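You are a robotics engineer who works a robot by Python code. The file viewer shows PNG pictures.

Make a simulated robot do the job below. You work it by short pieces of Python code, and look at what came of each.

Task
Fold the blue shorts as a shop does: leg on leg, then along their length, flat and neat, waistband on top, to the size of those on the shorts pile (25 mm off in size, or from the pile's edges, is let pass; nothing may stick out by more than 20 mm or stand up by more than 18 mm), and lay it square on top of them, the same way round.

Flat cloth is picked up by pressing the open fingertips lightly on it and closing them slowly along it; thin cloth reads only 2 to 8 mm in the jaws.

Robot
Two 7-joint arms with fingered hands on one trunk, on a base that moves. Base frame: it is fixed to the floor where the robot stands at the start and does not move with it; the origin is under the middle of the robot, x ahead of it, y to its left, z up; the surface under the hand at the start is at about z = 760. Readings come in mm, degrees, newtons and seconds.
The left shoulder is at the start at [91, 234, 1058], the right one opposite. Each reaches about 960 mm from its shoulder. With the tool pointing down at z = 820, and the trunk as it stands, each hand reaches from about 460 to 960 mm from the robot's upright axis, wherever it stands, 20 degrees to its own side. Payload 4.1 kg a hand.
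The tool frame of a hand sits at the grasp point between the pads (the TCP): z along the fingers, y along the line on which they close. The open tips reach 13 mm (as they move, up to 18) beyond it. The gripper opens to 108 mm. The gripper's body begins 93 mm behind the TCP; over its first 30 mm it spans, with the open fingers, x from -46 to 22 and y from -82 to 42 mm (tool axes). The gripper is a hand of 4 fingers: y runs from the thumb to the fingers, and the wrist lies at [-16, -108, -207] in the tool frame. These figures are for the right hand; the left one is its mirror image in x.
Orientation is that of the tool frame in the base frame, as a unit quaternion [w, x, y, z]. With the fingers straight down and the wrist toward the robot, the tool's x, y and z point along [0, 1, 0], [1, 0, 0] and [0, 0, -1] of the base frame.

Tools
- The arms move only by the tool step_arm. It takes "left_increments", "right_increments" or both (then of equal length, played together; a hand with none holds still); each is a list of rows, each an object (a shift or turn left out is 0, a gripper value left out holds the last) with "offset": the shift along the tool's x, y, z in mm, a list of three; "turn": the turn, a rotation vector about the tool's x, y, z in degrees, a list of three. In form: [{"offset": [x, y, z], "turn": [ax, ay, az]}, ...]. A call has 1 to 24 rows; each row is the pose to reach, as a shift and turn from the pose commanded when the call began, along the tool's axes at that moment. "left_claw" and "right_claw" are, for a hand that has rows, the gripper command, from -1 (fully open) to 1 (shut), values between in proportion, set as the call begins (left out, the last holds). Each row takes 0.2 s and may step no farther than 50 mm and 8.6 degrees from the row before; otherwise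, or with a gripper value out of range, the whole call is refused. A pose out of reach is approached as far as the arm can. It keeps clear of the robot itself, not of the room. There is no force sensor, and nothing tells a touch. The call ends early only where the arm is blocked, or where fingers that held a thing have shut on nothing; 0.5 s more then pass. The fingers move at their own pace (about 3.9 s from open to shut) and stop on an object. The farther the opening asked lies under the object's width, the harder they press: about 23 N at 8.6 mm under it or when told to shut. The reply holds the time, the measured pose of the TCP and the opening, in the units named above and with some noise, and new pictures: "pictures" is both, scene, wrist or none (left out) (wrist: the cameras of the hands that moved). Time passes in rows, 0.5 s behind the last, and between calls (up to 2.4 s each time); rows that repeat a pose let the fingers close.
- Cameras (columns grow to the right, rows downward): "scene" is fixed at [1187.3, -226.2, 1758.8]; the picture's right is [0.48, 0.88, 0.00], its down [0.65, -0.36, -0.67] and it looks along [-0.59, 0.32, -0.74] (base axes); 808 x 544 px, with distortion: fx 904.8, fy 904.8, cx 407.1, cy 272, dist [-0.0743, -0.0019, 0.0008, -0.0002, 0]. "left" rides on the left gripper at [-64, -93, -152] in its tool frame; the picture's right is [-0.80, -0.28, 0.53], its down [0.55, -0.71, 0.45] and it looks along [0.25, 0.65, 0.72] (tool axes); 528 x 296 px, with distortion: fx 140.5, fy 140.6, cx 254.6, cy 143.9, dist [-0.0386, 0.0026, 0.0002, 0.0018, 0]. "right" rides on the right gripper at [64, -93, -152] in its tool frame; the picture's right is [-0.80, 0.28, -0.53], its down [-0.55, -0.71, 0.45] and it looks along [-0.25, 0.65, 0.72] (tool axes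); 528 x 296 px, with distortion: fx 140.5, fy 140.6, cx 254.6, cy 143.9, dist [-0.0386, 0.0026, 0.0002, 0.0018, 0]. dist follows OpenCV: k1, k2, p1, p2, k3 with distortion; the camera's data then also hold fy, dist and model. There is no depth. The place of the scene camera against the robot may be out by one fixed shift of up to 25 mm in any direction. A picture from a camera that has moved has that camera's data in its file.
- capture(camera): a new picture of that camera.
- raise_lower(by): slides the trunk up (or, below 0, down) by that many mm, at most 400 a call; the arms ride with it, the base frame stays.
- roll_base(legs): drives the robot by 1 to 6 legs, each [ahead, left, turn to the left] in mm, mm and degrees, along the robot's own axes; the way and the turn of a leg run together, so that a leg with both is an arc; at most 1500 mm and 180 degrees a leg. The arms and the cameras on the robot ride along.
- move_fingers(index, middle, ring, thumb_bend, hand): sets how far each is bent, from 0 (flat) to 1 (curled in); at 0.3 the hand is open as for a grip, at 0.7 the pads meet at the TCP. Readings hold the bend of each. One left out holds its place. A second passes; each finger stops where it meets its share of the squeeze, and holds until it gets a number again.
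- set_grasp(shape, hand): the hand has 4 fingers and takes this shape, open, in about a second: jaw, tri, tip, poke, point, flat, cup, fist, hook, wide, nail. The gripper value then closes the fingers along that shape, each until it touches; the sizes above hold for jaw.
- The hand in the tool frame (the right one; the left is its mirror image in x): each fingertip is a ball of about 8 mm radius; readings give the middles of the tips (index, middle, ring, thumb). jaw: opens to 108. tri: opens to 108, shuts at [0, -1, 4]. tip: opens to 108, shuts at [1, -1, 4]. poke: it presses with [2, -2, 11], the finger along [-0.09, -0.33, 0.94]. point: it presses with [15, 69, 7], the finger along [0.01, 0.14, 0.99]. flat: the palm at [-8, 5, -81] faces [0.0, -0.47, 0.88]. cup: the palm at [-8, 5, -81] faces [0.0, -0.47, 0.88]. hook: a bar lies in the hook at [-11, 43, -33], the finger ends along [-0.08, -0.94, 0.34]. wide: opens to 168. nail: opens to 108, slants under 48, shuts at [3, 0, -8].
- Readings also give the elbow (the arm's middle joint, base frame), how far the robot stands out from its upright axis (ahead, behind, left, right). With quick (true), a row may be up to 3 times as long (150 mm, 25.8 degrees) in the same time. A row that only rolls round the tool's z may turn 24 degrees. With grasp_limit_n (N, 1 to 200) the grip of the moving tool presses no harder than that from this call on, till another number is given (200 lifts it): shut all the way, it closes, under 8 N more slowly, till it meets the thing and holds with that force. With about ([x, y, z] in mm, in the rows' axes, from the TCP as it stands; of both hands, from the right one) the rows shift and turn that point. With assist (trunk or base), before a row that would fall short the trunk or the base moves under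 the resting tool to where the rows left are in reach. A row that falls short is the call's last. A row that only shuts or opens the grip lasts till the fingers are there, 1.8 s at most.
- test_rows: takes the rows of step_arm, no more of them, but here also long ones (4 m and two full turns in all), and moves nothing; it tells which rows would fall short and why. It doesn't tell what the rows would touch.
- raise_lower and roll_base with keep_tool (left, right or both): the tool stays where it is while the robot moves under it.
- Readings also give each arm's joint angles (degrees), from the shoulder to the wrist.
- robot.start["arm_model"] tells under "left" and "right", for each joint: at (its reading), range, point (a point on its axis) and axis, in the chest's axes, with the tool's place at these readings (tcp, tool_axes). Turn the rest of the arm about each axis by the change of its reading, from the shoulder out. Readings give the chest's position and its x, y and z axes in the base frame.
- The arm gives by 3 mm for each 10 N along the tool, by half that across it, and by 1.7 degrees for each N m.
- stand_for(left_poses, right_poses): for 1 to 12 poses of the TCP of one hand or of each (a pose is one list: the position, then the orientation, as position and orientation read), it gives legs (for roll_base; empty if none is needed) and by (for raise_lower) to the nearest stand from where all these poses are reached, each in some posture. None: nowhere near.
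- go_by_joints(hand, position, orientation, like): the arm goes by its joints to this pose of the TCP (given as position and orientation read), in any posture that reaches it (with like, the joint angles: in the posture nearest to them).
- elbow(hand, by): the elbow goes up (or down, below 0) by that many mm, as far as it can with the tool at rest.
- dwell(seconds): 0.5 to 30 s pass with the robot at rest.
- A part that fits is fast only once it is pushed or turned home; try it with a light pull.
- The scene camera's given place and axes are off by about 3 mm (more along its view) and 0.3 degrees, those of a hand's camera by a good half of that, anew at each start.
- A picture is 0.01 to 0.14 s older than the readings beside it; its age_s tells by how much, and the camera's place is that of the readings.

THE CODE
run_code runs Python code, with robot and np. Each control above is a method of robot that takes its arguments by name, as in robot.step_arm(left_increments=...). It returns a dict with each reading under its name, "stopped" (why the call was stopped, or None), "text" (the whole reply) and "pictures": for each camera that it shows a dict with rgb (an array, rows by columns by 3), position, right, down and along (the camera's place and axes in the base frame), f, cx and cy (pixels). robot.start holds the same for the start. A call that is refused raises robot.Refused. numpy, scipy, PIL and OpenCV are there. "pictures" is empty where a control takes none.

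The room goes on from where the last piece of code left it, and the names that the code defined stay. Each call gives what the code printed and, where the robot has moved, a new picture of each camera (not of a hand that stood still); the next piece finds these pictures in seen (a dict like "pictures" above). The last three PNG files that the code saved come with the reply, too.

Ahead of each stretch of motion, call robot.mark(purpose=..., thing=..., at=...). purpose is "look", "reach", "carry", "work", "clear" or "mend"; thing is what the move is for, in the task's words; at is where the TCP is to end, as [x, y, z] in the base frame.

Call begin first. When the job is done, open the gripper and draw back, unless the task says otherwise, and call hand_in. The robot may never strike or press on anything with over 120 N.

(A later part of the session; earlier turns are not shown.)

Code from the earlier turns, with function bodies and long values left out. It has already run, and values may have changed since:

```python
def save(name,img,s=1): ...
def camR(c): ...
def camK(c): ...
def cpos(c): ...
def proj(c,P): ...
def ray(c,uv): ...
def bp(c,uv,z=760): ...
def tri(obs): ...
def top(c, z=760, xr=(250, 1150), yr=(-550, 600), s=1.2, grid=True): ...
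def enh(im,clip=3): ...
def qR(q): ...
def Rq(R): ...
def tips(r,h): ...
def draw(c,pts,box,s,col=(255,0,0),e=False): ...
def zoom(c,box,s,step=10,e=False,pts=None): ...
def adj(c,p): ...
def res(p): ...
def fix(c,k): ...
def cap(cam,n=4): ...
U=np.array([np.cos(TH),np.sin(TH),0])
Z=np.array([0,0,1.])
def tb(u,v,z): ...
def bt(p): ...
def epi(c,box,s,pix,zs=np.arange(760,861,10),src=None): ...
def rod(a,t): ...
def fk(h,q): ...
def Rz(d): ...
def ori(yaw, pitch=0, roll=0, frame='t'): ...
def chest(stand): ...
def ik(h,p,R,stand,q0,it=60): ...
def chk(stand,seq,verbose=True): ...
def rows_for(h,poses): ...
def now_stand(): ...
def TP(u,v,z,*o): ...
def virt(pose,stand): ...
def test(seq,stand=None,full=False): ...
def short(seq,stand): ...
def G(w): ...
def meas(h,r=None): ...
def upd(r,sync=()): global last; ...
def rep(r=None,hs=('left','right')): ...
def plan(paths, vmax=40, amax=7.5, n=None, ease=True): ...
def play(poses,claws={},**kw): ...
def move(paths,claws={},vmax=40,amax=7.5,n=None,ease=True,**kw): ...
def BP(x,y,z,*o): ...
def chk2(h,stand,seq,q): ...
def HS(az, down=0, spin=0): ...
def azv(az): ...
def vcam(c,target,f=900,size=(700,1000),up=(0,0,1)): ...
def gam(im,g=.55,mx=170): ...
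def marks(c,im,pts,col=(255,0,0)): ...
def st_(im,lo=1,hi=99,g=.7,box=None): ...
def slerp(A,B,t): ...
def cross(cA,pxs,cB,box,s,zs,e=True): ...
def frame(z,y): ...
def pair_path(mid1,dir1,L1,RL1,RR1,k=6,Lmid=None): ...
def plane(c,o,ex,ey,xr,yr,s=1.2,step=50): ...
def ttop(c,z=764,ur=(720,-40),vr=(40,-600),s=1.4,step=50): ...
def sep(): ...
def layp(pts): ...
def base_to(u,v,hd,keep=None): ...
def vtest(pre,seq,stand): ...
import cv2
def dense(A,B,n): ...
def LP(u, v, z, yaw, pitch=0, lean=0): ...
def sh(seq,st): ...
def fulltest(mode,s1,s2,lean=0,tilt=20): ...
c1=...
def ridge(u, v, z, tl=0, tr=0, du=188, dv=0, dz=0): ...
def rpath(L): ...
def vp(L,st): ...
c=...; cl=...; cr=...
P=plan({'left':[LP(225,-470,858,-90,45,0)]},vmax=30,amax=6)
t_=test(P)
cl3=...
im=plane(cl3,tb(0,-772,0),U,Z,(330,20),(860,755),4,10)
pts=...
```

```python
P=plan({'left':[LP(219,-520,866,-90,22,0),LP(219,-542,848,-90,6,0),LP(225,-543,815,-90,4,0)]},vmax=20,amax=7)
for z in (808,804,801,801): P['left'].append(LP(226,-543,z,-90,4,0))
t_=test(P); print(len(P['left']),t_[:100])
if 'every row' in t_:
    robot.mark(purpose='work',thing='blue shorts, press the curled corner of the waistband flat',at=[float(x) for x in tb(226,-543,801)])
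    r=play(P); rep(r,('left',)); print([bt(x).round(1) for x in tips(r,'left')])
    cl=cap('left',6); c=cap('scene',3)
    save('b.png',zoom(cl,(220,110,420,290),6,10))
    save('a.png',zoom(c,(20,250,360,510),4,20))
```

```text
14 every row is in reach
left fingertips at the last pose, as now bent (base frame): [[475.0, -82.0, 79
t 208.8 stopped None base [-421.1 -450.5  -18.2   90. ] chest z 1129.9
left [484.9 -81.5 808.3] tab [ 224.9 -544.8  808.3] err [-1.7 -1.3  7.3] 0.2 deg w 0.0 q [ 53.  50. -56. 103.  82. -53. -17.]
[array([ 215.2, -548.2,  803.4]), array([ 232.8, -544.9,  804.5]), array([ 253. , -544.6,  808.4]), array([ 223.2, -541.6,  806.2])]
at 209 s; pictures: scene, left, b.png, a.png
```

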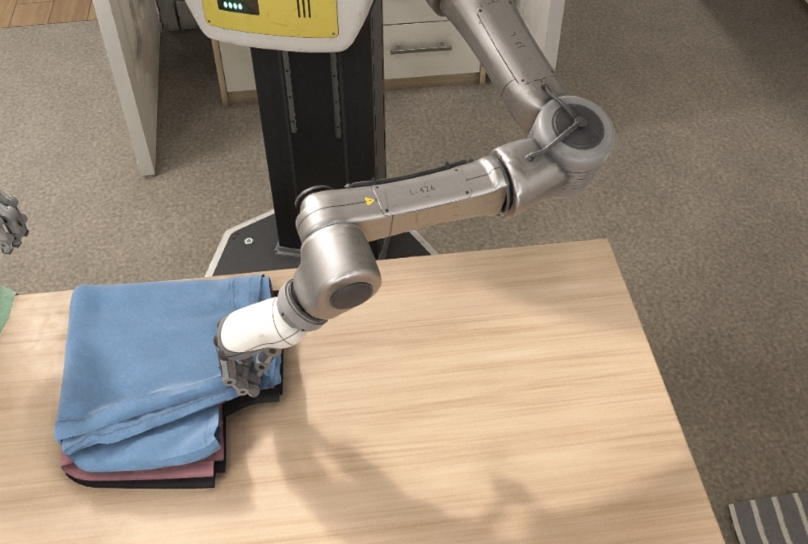

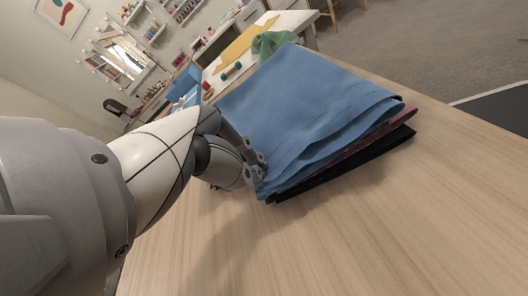

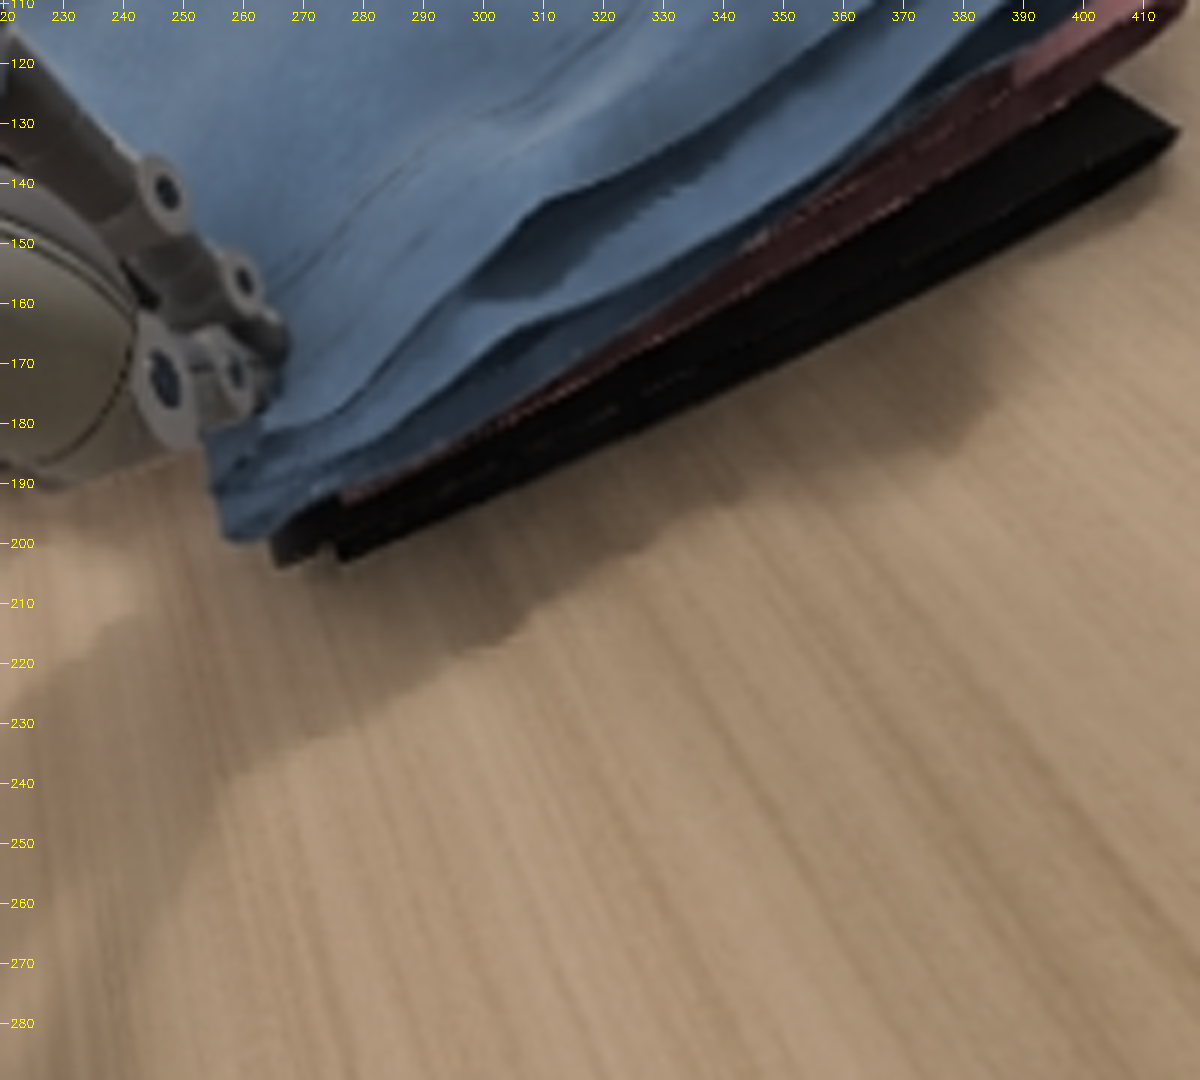

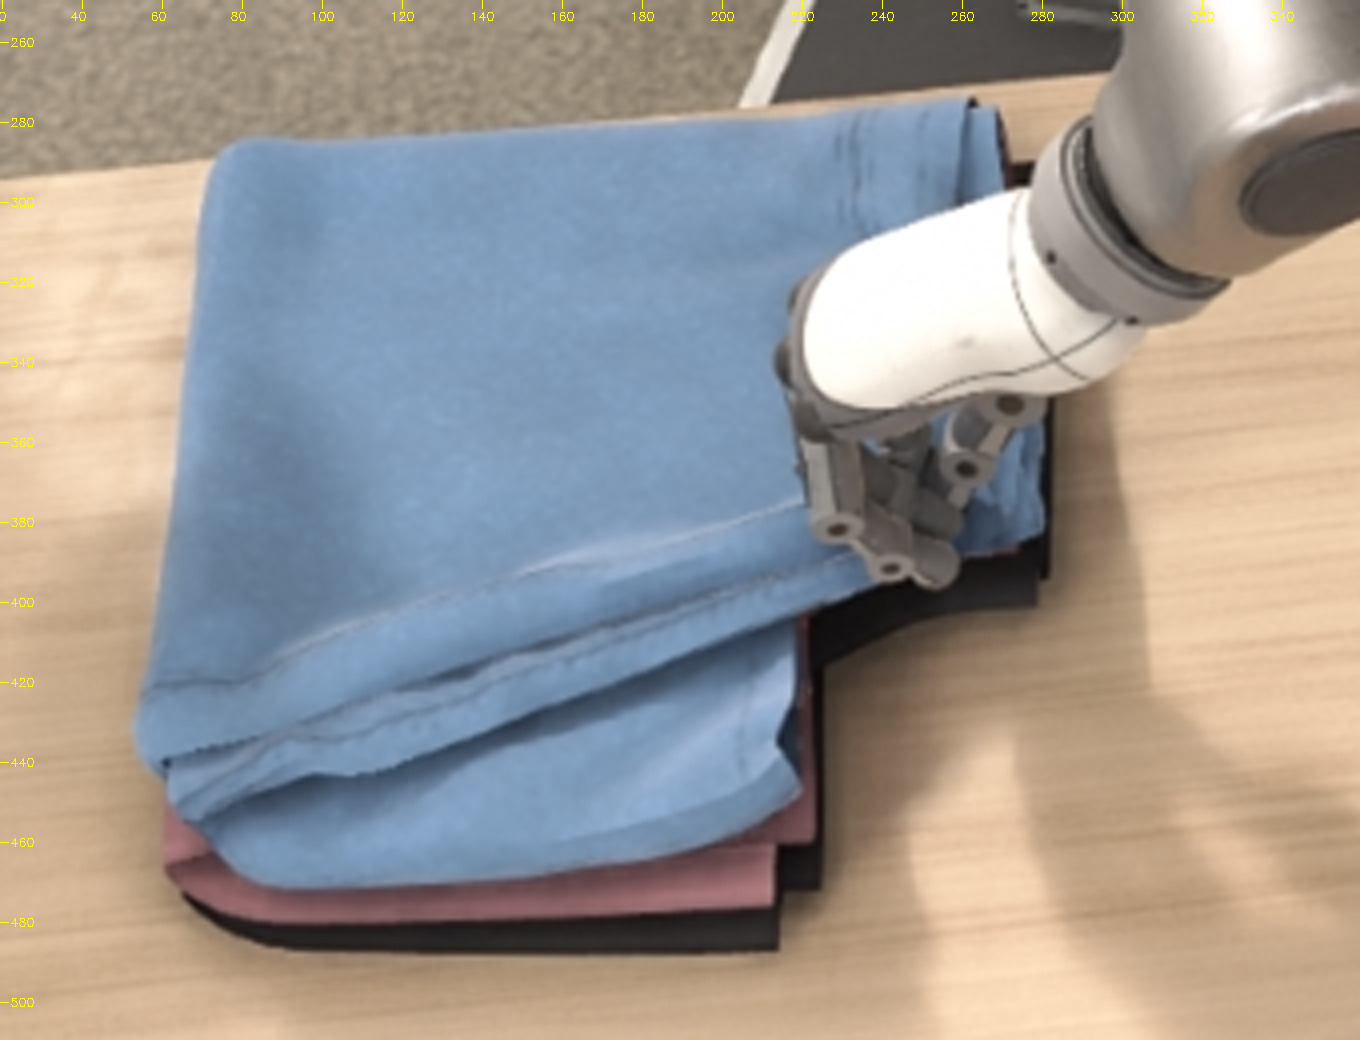

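```python
P=plan({'left':[LP(226,-543,835,-90,6,0),LP(232,-520,862,-90,22,0)]},vmax=22,amax=7)
robot.mark(purpose='clear',thing='blue shorts',at=[float(x) for x in tb(232,-520,862)])
r=play(P); rep(r,('left',))
cl4=cap('left',8); c=cap('scene',4)
save('a.png',plane(cl4,tb(0,-527,0),U,Z,(270,20),(860,755),5,10))
save('b.png',zoom(cl4,(240,100,440,260),6,10))
save('c.png',zoom(c,(180,260,320,460),6,20))
```

```text
t 210.5 stopped None base [-421.1 -450.5  -18.2   90. ] chest z 1129.8
left [500.  -61.6 862.6] tab [ 231.7 -520.8  862.6] err [-0.6 -0.6  0.6] 0.2 deg w 0.0 q [ 45.  56. -43. 107.  98. -44. -31.]
at 210 s; pictures: scene, left, a.png, b.png, c.png
```

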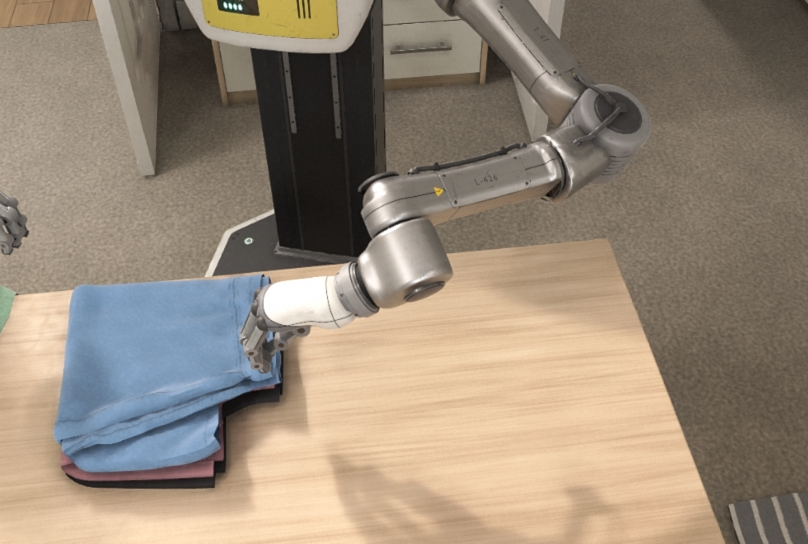

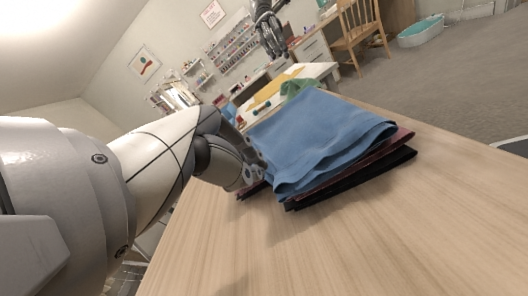

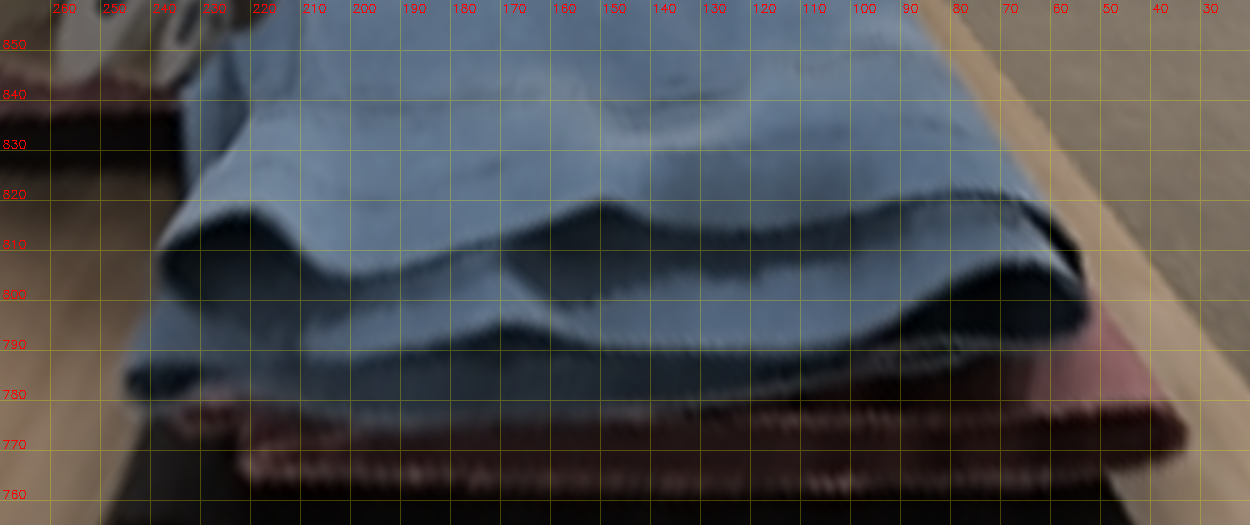

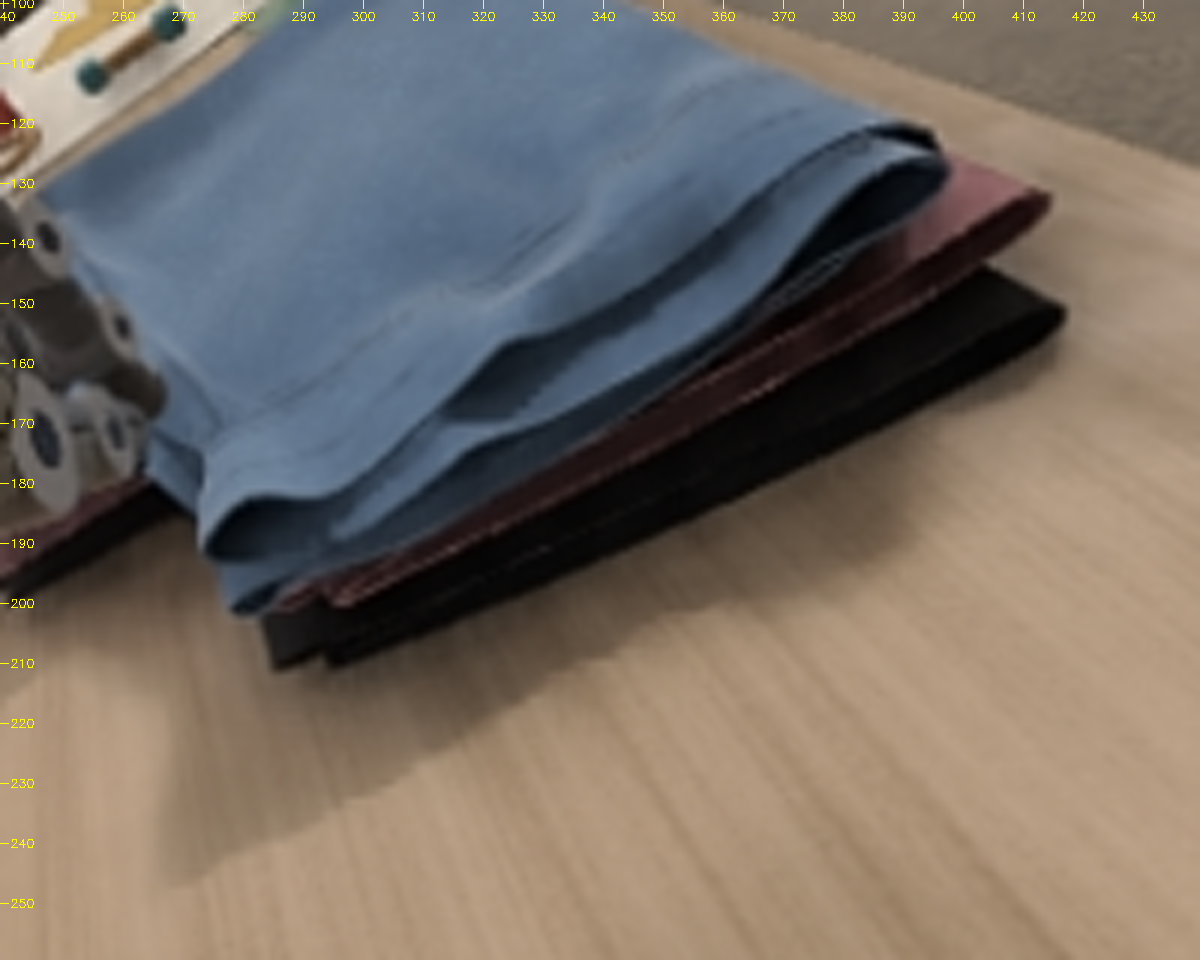

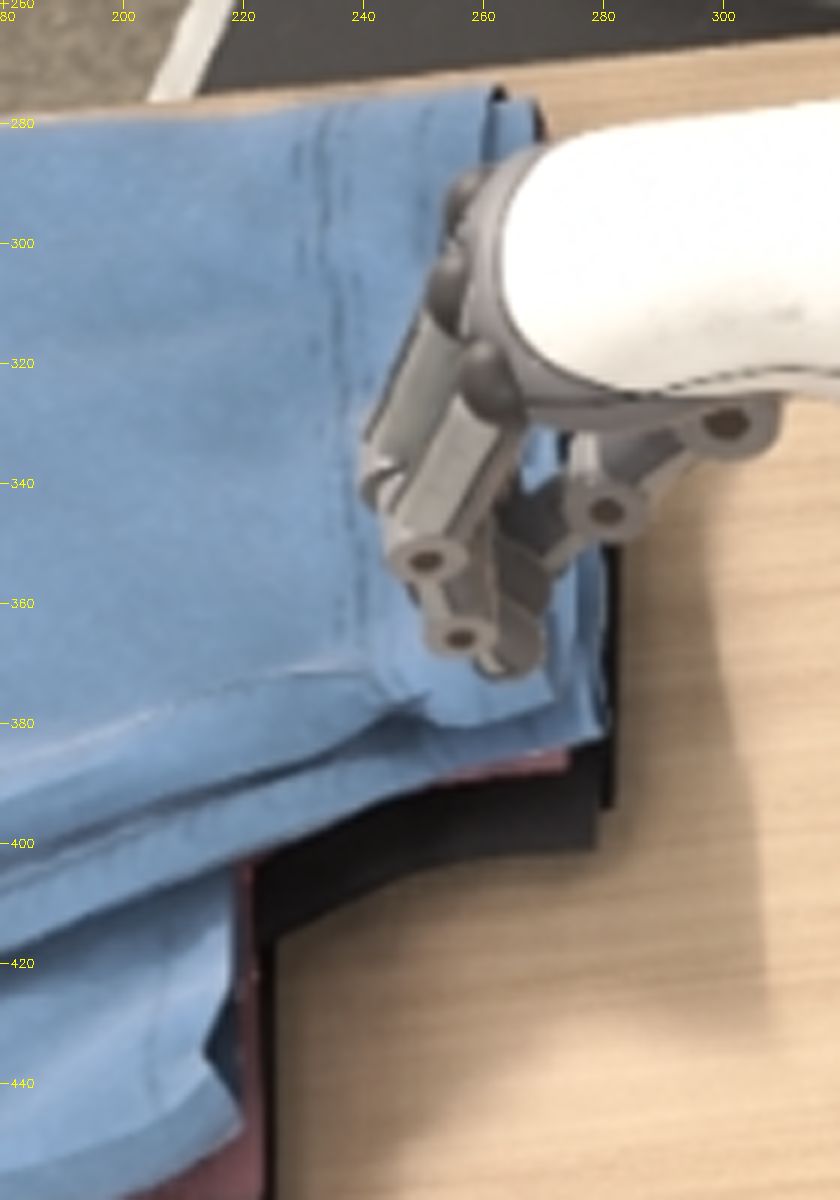

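```python
P=plan({'left':[LP(248,-680,868,-90,8,0),LP(262,-776,852,-90,2,0),LP(262,-781,826,-90,2,0)],'right':[LP(60,-815,892,82,10,0),LP(68,-780,852,90,2,0),LP(68,-781,826,90,2,0)]},vmax=34,amax=7)
for z,v in ((818,-783),(812,-784),(808,-784),(807,-784),(807,-784)):
    P['left'].append(LP(262,v,z,-90,2,0)); P['right'].append(LP(68,v,z,90,2,0))
t_=test(P); print(len(P['left']),t_[:100])
if 'every row' in t_:
    robot.mark(purpose='work',thing='blue shorts, press the cross fold flat',at=[float(x) for x in tb(68,-784,807)])
    r=play(P,{'right':1}); rep(r); print([bt(x).round(1) for x in tips(r,'left')]); print([bt(x).round(1) for x in tips(r,'right')])
    cl=cap('left',4); cr=cap('right',4)
    save('b.png',np.vstack([cv2.resize(cl['rgb'][40:296,180:528],None,fx=3.2,fy=3.2,interpolation=cv2.INTER_CUBIC),cv2.resize(cr['rgb'][40:296,100:448],None,fx=3.2,fy=3.2,interpolation=cv2.INTER_CUBIC)]))
```

```text
16 every row is in reach
left fingertips at the last pose, as now bent (base frame): [[420.0, -320.0, 8
t 214.2 stopped None base [-421.1 -450.5  -18.2   90. ] chest z 1129.5
left [ 431.6 -319.5  807.8] tab [ 261.7 -785.9  807.8] err [-1.  -1.7  0.8] 0.2 deg w 0.0 q [ 73.  15. -62.  58.  84. -54. -23.]
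right [ 252.4 -248.7  809.8] tab [  69.  -785.1  809.8] err [ 0.5 -1.4  2.8] 0.3 deg w 0.0 q [ 52.  53. -49. 104. 105. -74. -57.]
[array([ 249.9, -790.9,  803.3]), array([ 271.6, -777.9,  807.3]), array([ 289.8, -786. ,  807. ]), array([ 259.3, -786.6,  806.4])]
[array([  57.7, -782.4,  804.6]), array([  80. , -788.4,  809.3]), array([  97.6, -784.9,  810.1]), array([  67.4, -787. ,  806.6])]
at 219 s; pictures: scene, right, left, b.png
```

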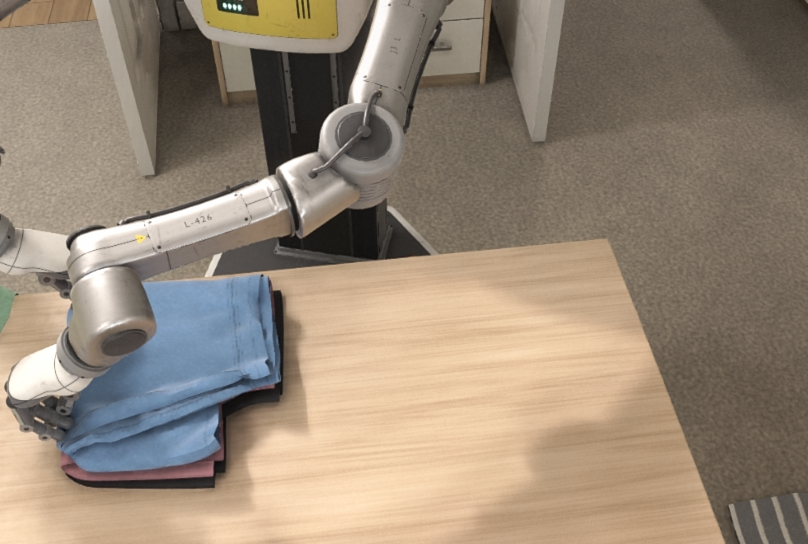

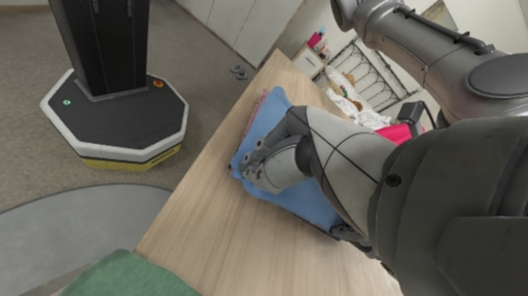

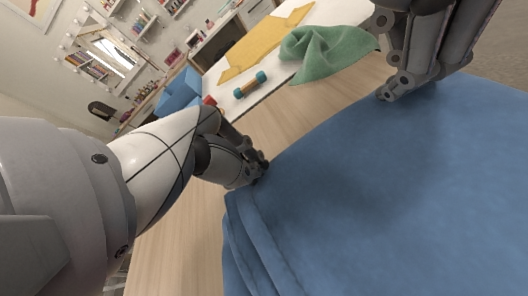

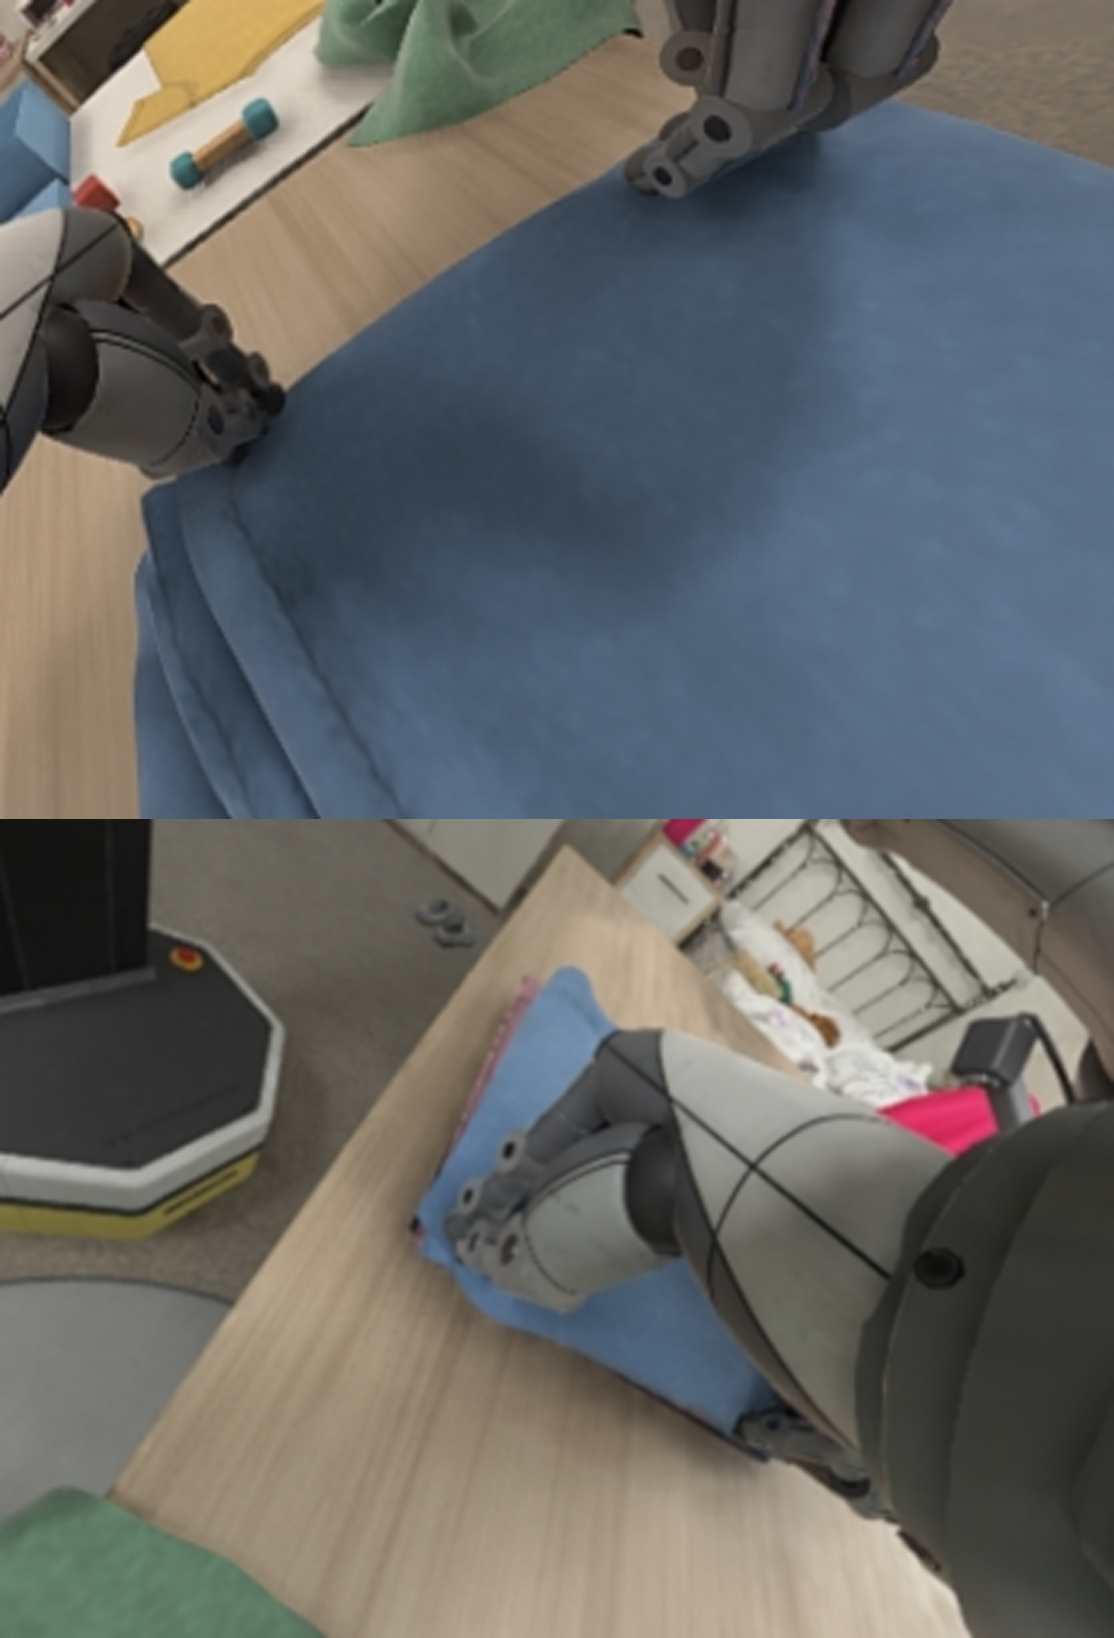

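```python
P={'left':[LP(262,-784,804,-90,2,0),LP(262,-784,803,-90,2,0),LP(262,-784,803,-90,2,0)],'right':[LP(68,-784,805,90,2,0),LP(68,-784,804,90,2,0),LP(68,-784,804,90,2,0)]}
r=play(P); rep(r)
P=plan({'left':[LP(262,-782,850,-90,3,0),LP(262,-640,875,-90,22,0),LP(262,-465,850,-90,47,0)],'right':[LP(68,-784,845,90,3,0),LP(80,-800,868,90,12,0),LP(100,-825,880,90,22,0)]},vmax=42,amax=7)
t_=test(P); print(len(P['left']),t_[:100])
if 'every row' in t_:
    robot.mark(purpose='clear',thing='blue shorts',at=[float(x) for x in tb(262,-465,850)])
    r=play(P); rep(r)
    cl5=cap('left',10); cr5=cap('right',8); c=cap('scene',6); print(bt(cpos(cl5)),bt(cpos(cr5)))
    save('a.png',np.vstack([plane(cl5,tb(0,-527,0),U,Z,(330,20),(850,755),4,10),plane(cl5,tb(0,-775,0),U,Z,(330,20),(850,755),4,10)]))
    save('b.png',zoom(cr5,(170,90,370,296),6,10))
    save('c.png',zoom(c,(20,250,320,510),4.5,20))
```

```text
t 221.8 stopped None base [-421.1 -450.5  -18.2   90. ] chest z 1129.5
left [ 431.1 -319.5  805.2] tab [ 261.2 -786.1  805.2] err [-1.5 -1.7  2.2] 0.2 deg w 0.0 q [ 73.  14. -61.  57.  84. -53. -24.]
right [ 252.6 -248.8  809. ] tab [  69.2 -785.1  809. ] err [ 0.7 -1.5  5. ] 0.4 deg w 0.0 q [ 51.  53. -49. 103. 105. -74. -58.]
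12 every row is in reach
left fingertips at the last pose, as now bent (base frame): [[534.0, -24.0, 85
t 226.0 stopped None base [-421.1 -450.5  -18.2   90. ] chest z 1129.6
left [547.9 -20.5 850.7] tab [ 261.4 -465.1  850.7] err [-0.6  0.1  0.7] 0.1 deg w 0.0 q [ 28.  48. -18.  91. 126. -54. -69.]
right [ 267.1 -298.3  879.7] tab [ 100.7 -825.9  879.7] err [ 0.3 -1.1 -0.3] 0.2 deg w 0.0 q [ 52.  51. -36.  83. 126. -85. -72.]
[ 196.62 -290.02  885.85] [  37.42 -969.8   987.32]
at 226 s; pictures: scene, right, left, a.png, b.png, c.png
```

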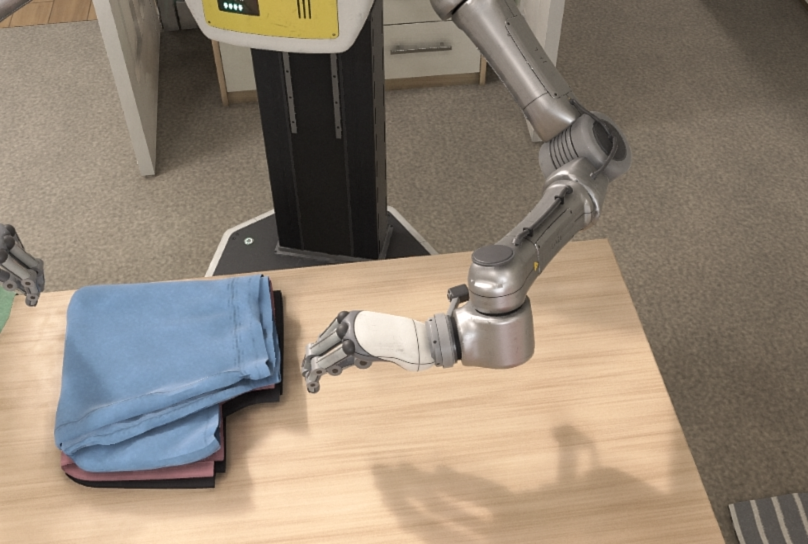

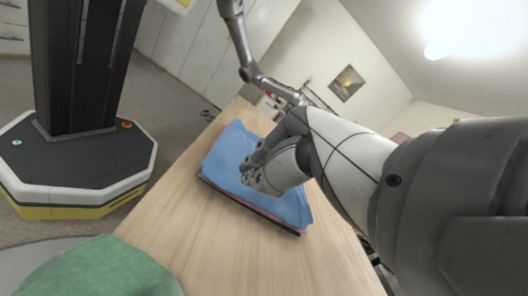

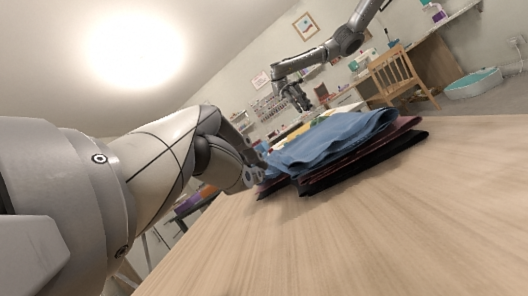

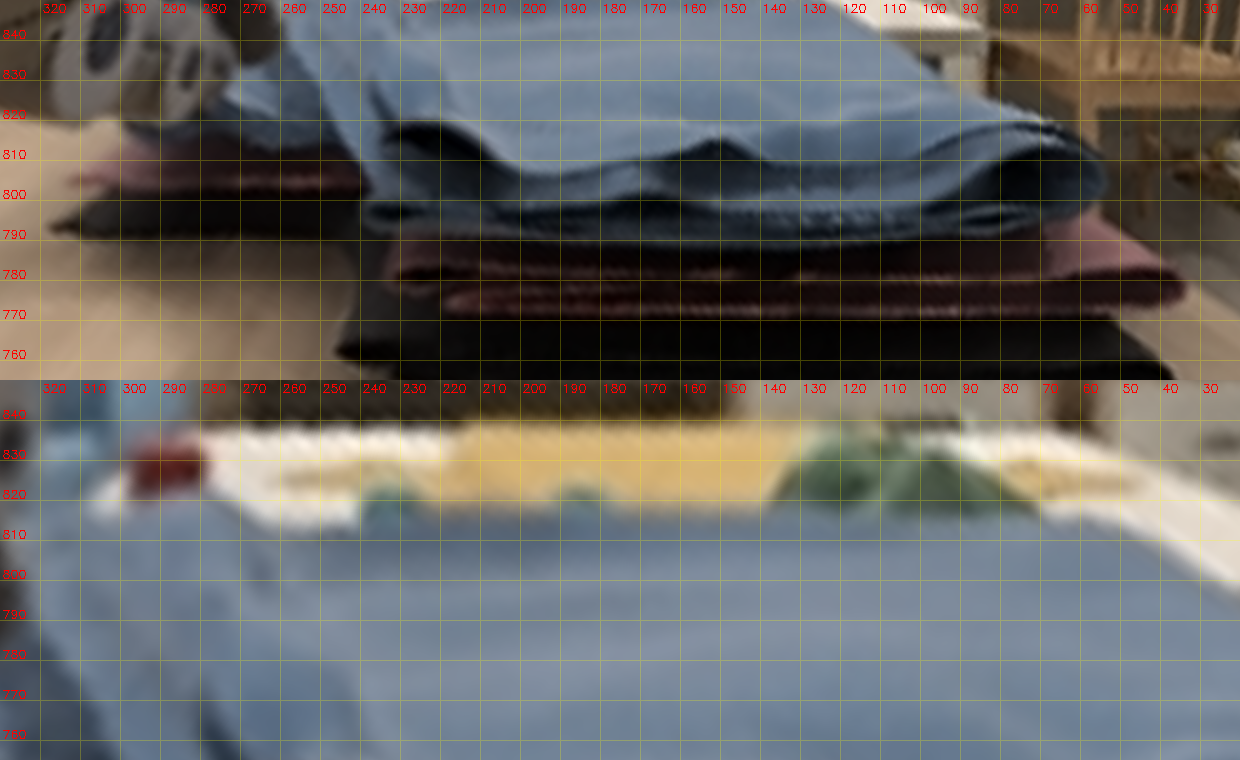

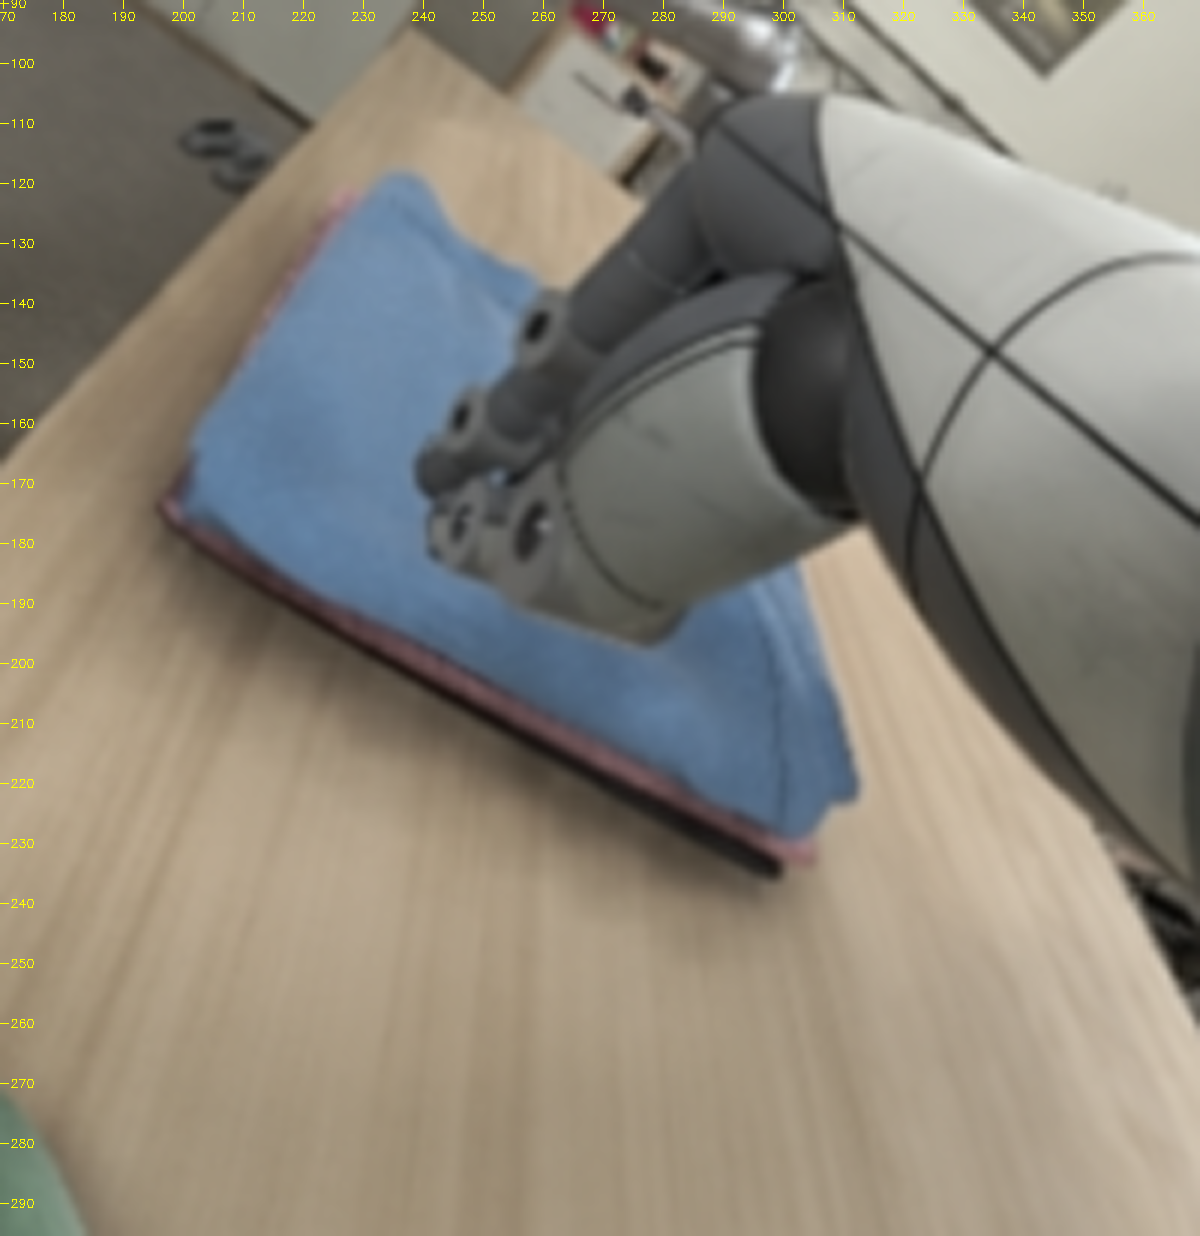

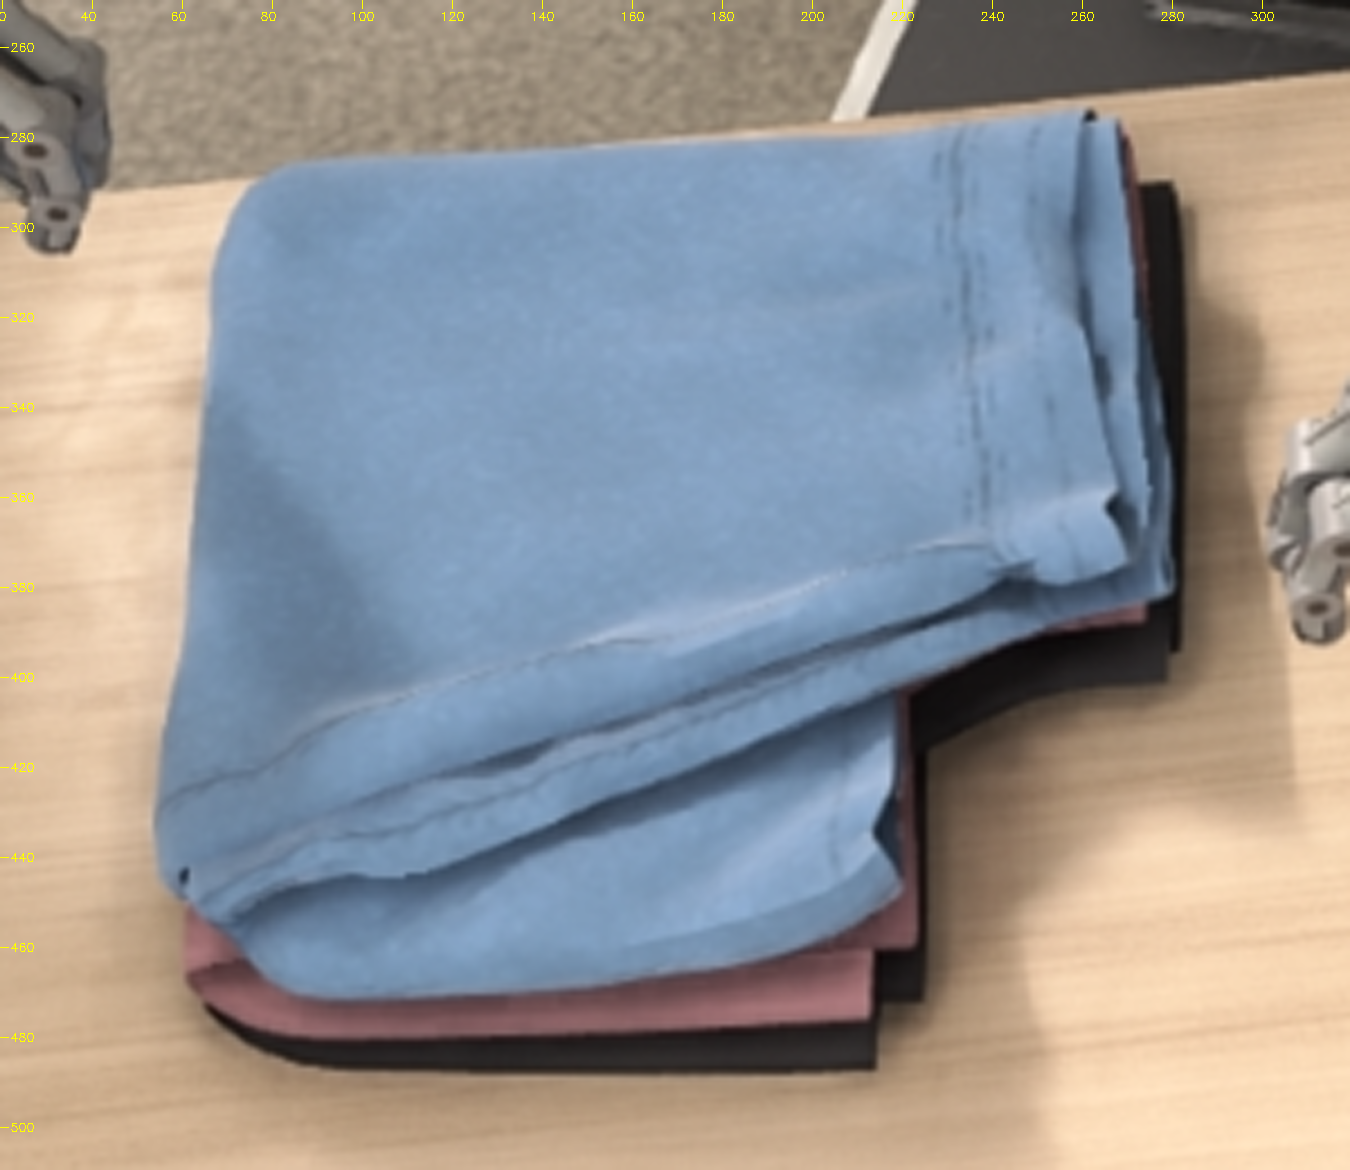

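```python
cr5=cap('right',14); cl5=cap('left',14)
save('a.png',zoom(cr5,(270,170,330,245),14,5,e=True))
save('b.png',zoom(cl5,(250,105,350,200),11,5,e=True))
save('c.png',zoom(c,(45,360,245,480),6.5,10,e=True))
```

```text
at 226 s; pictures: a.png, b.png, c.png
```

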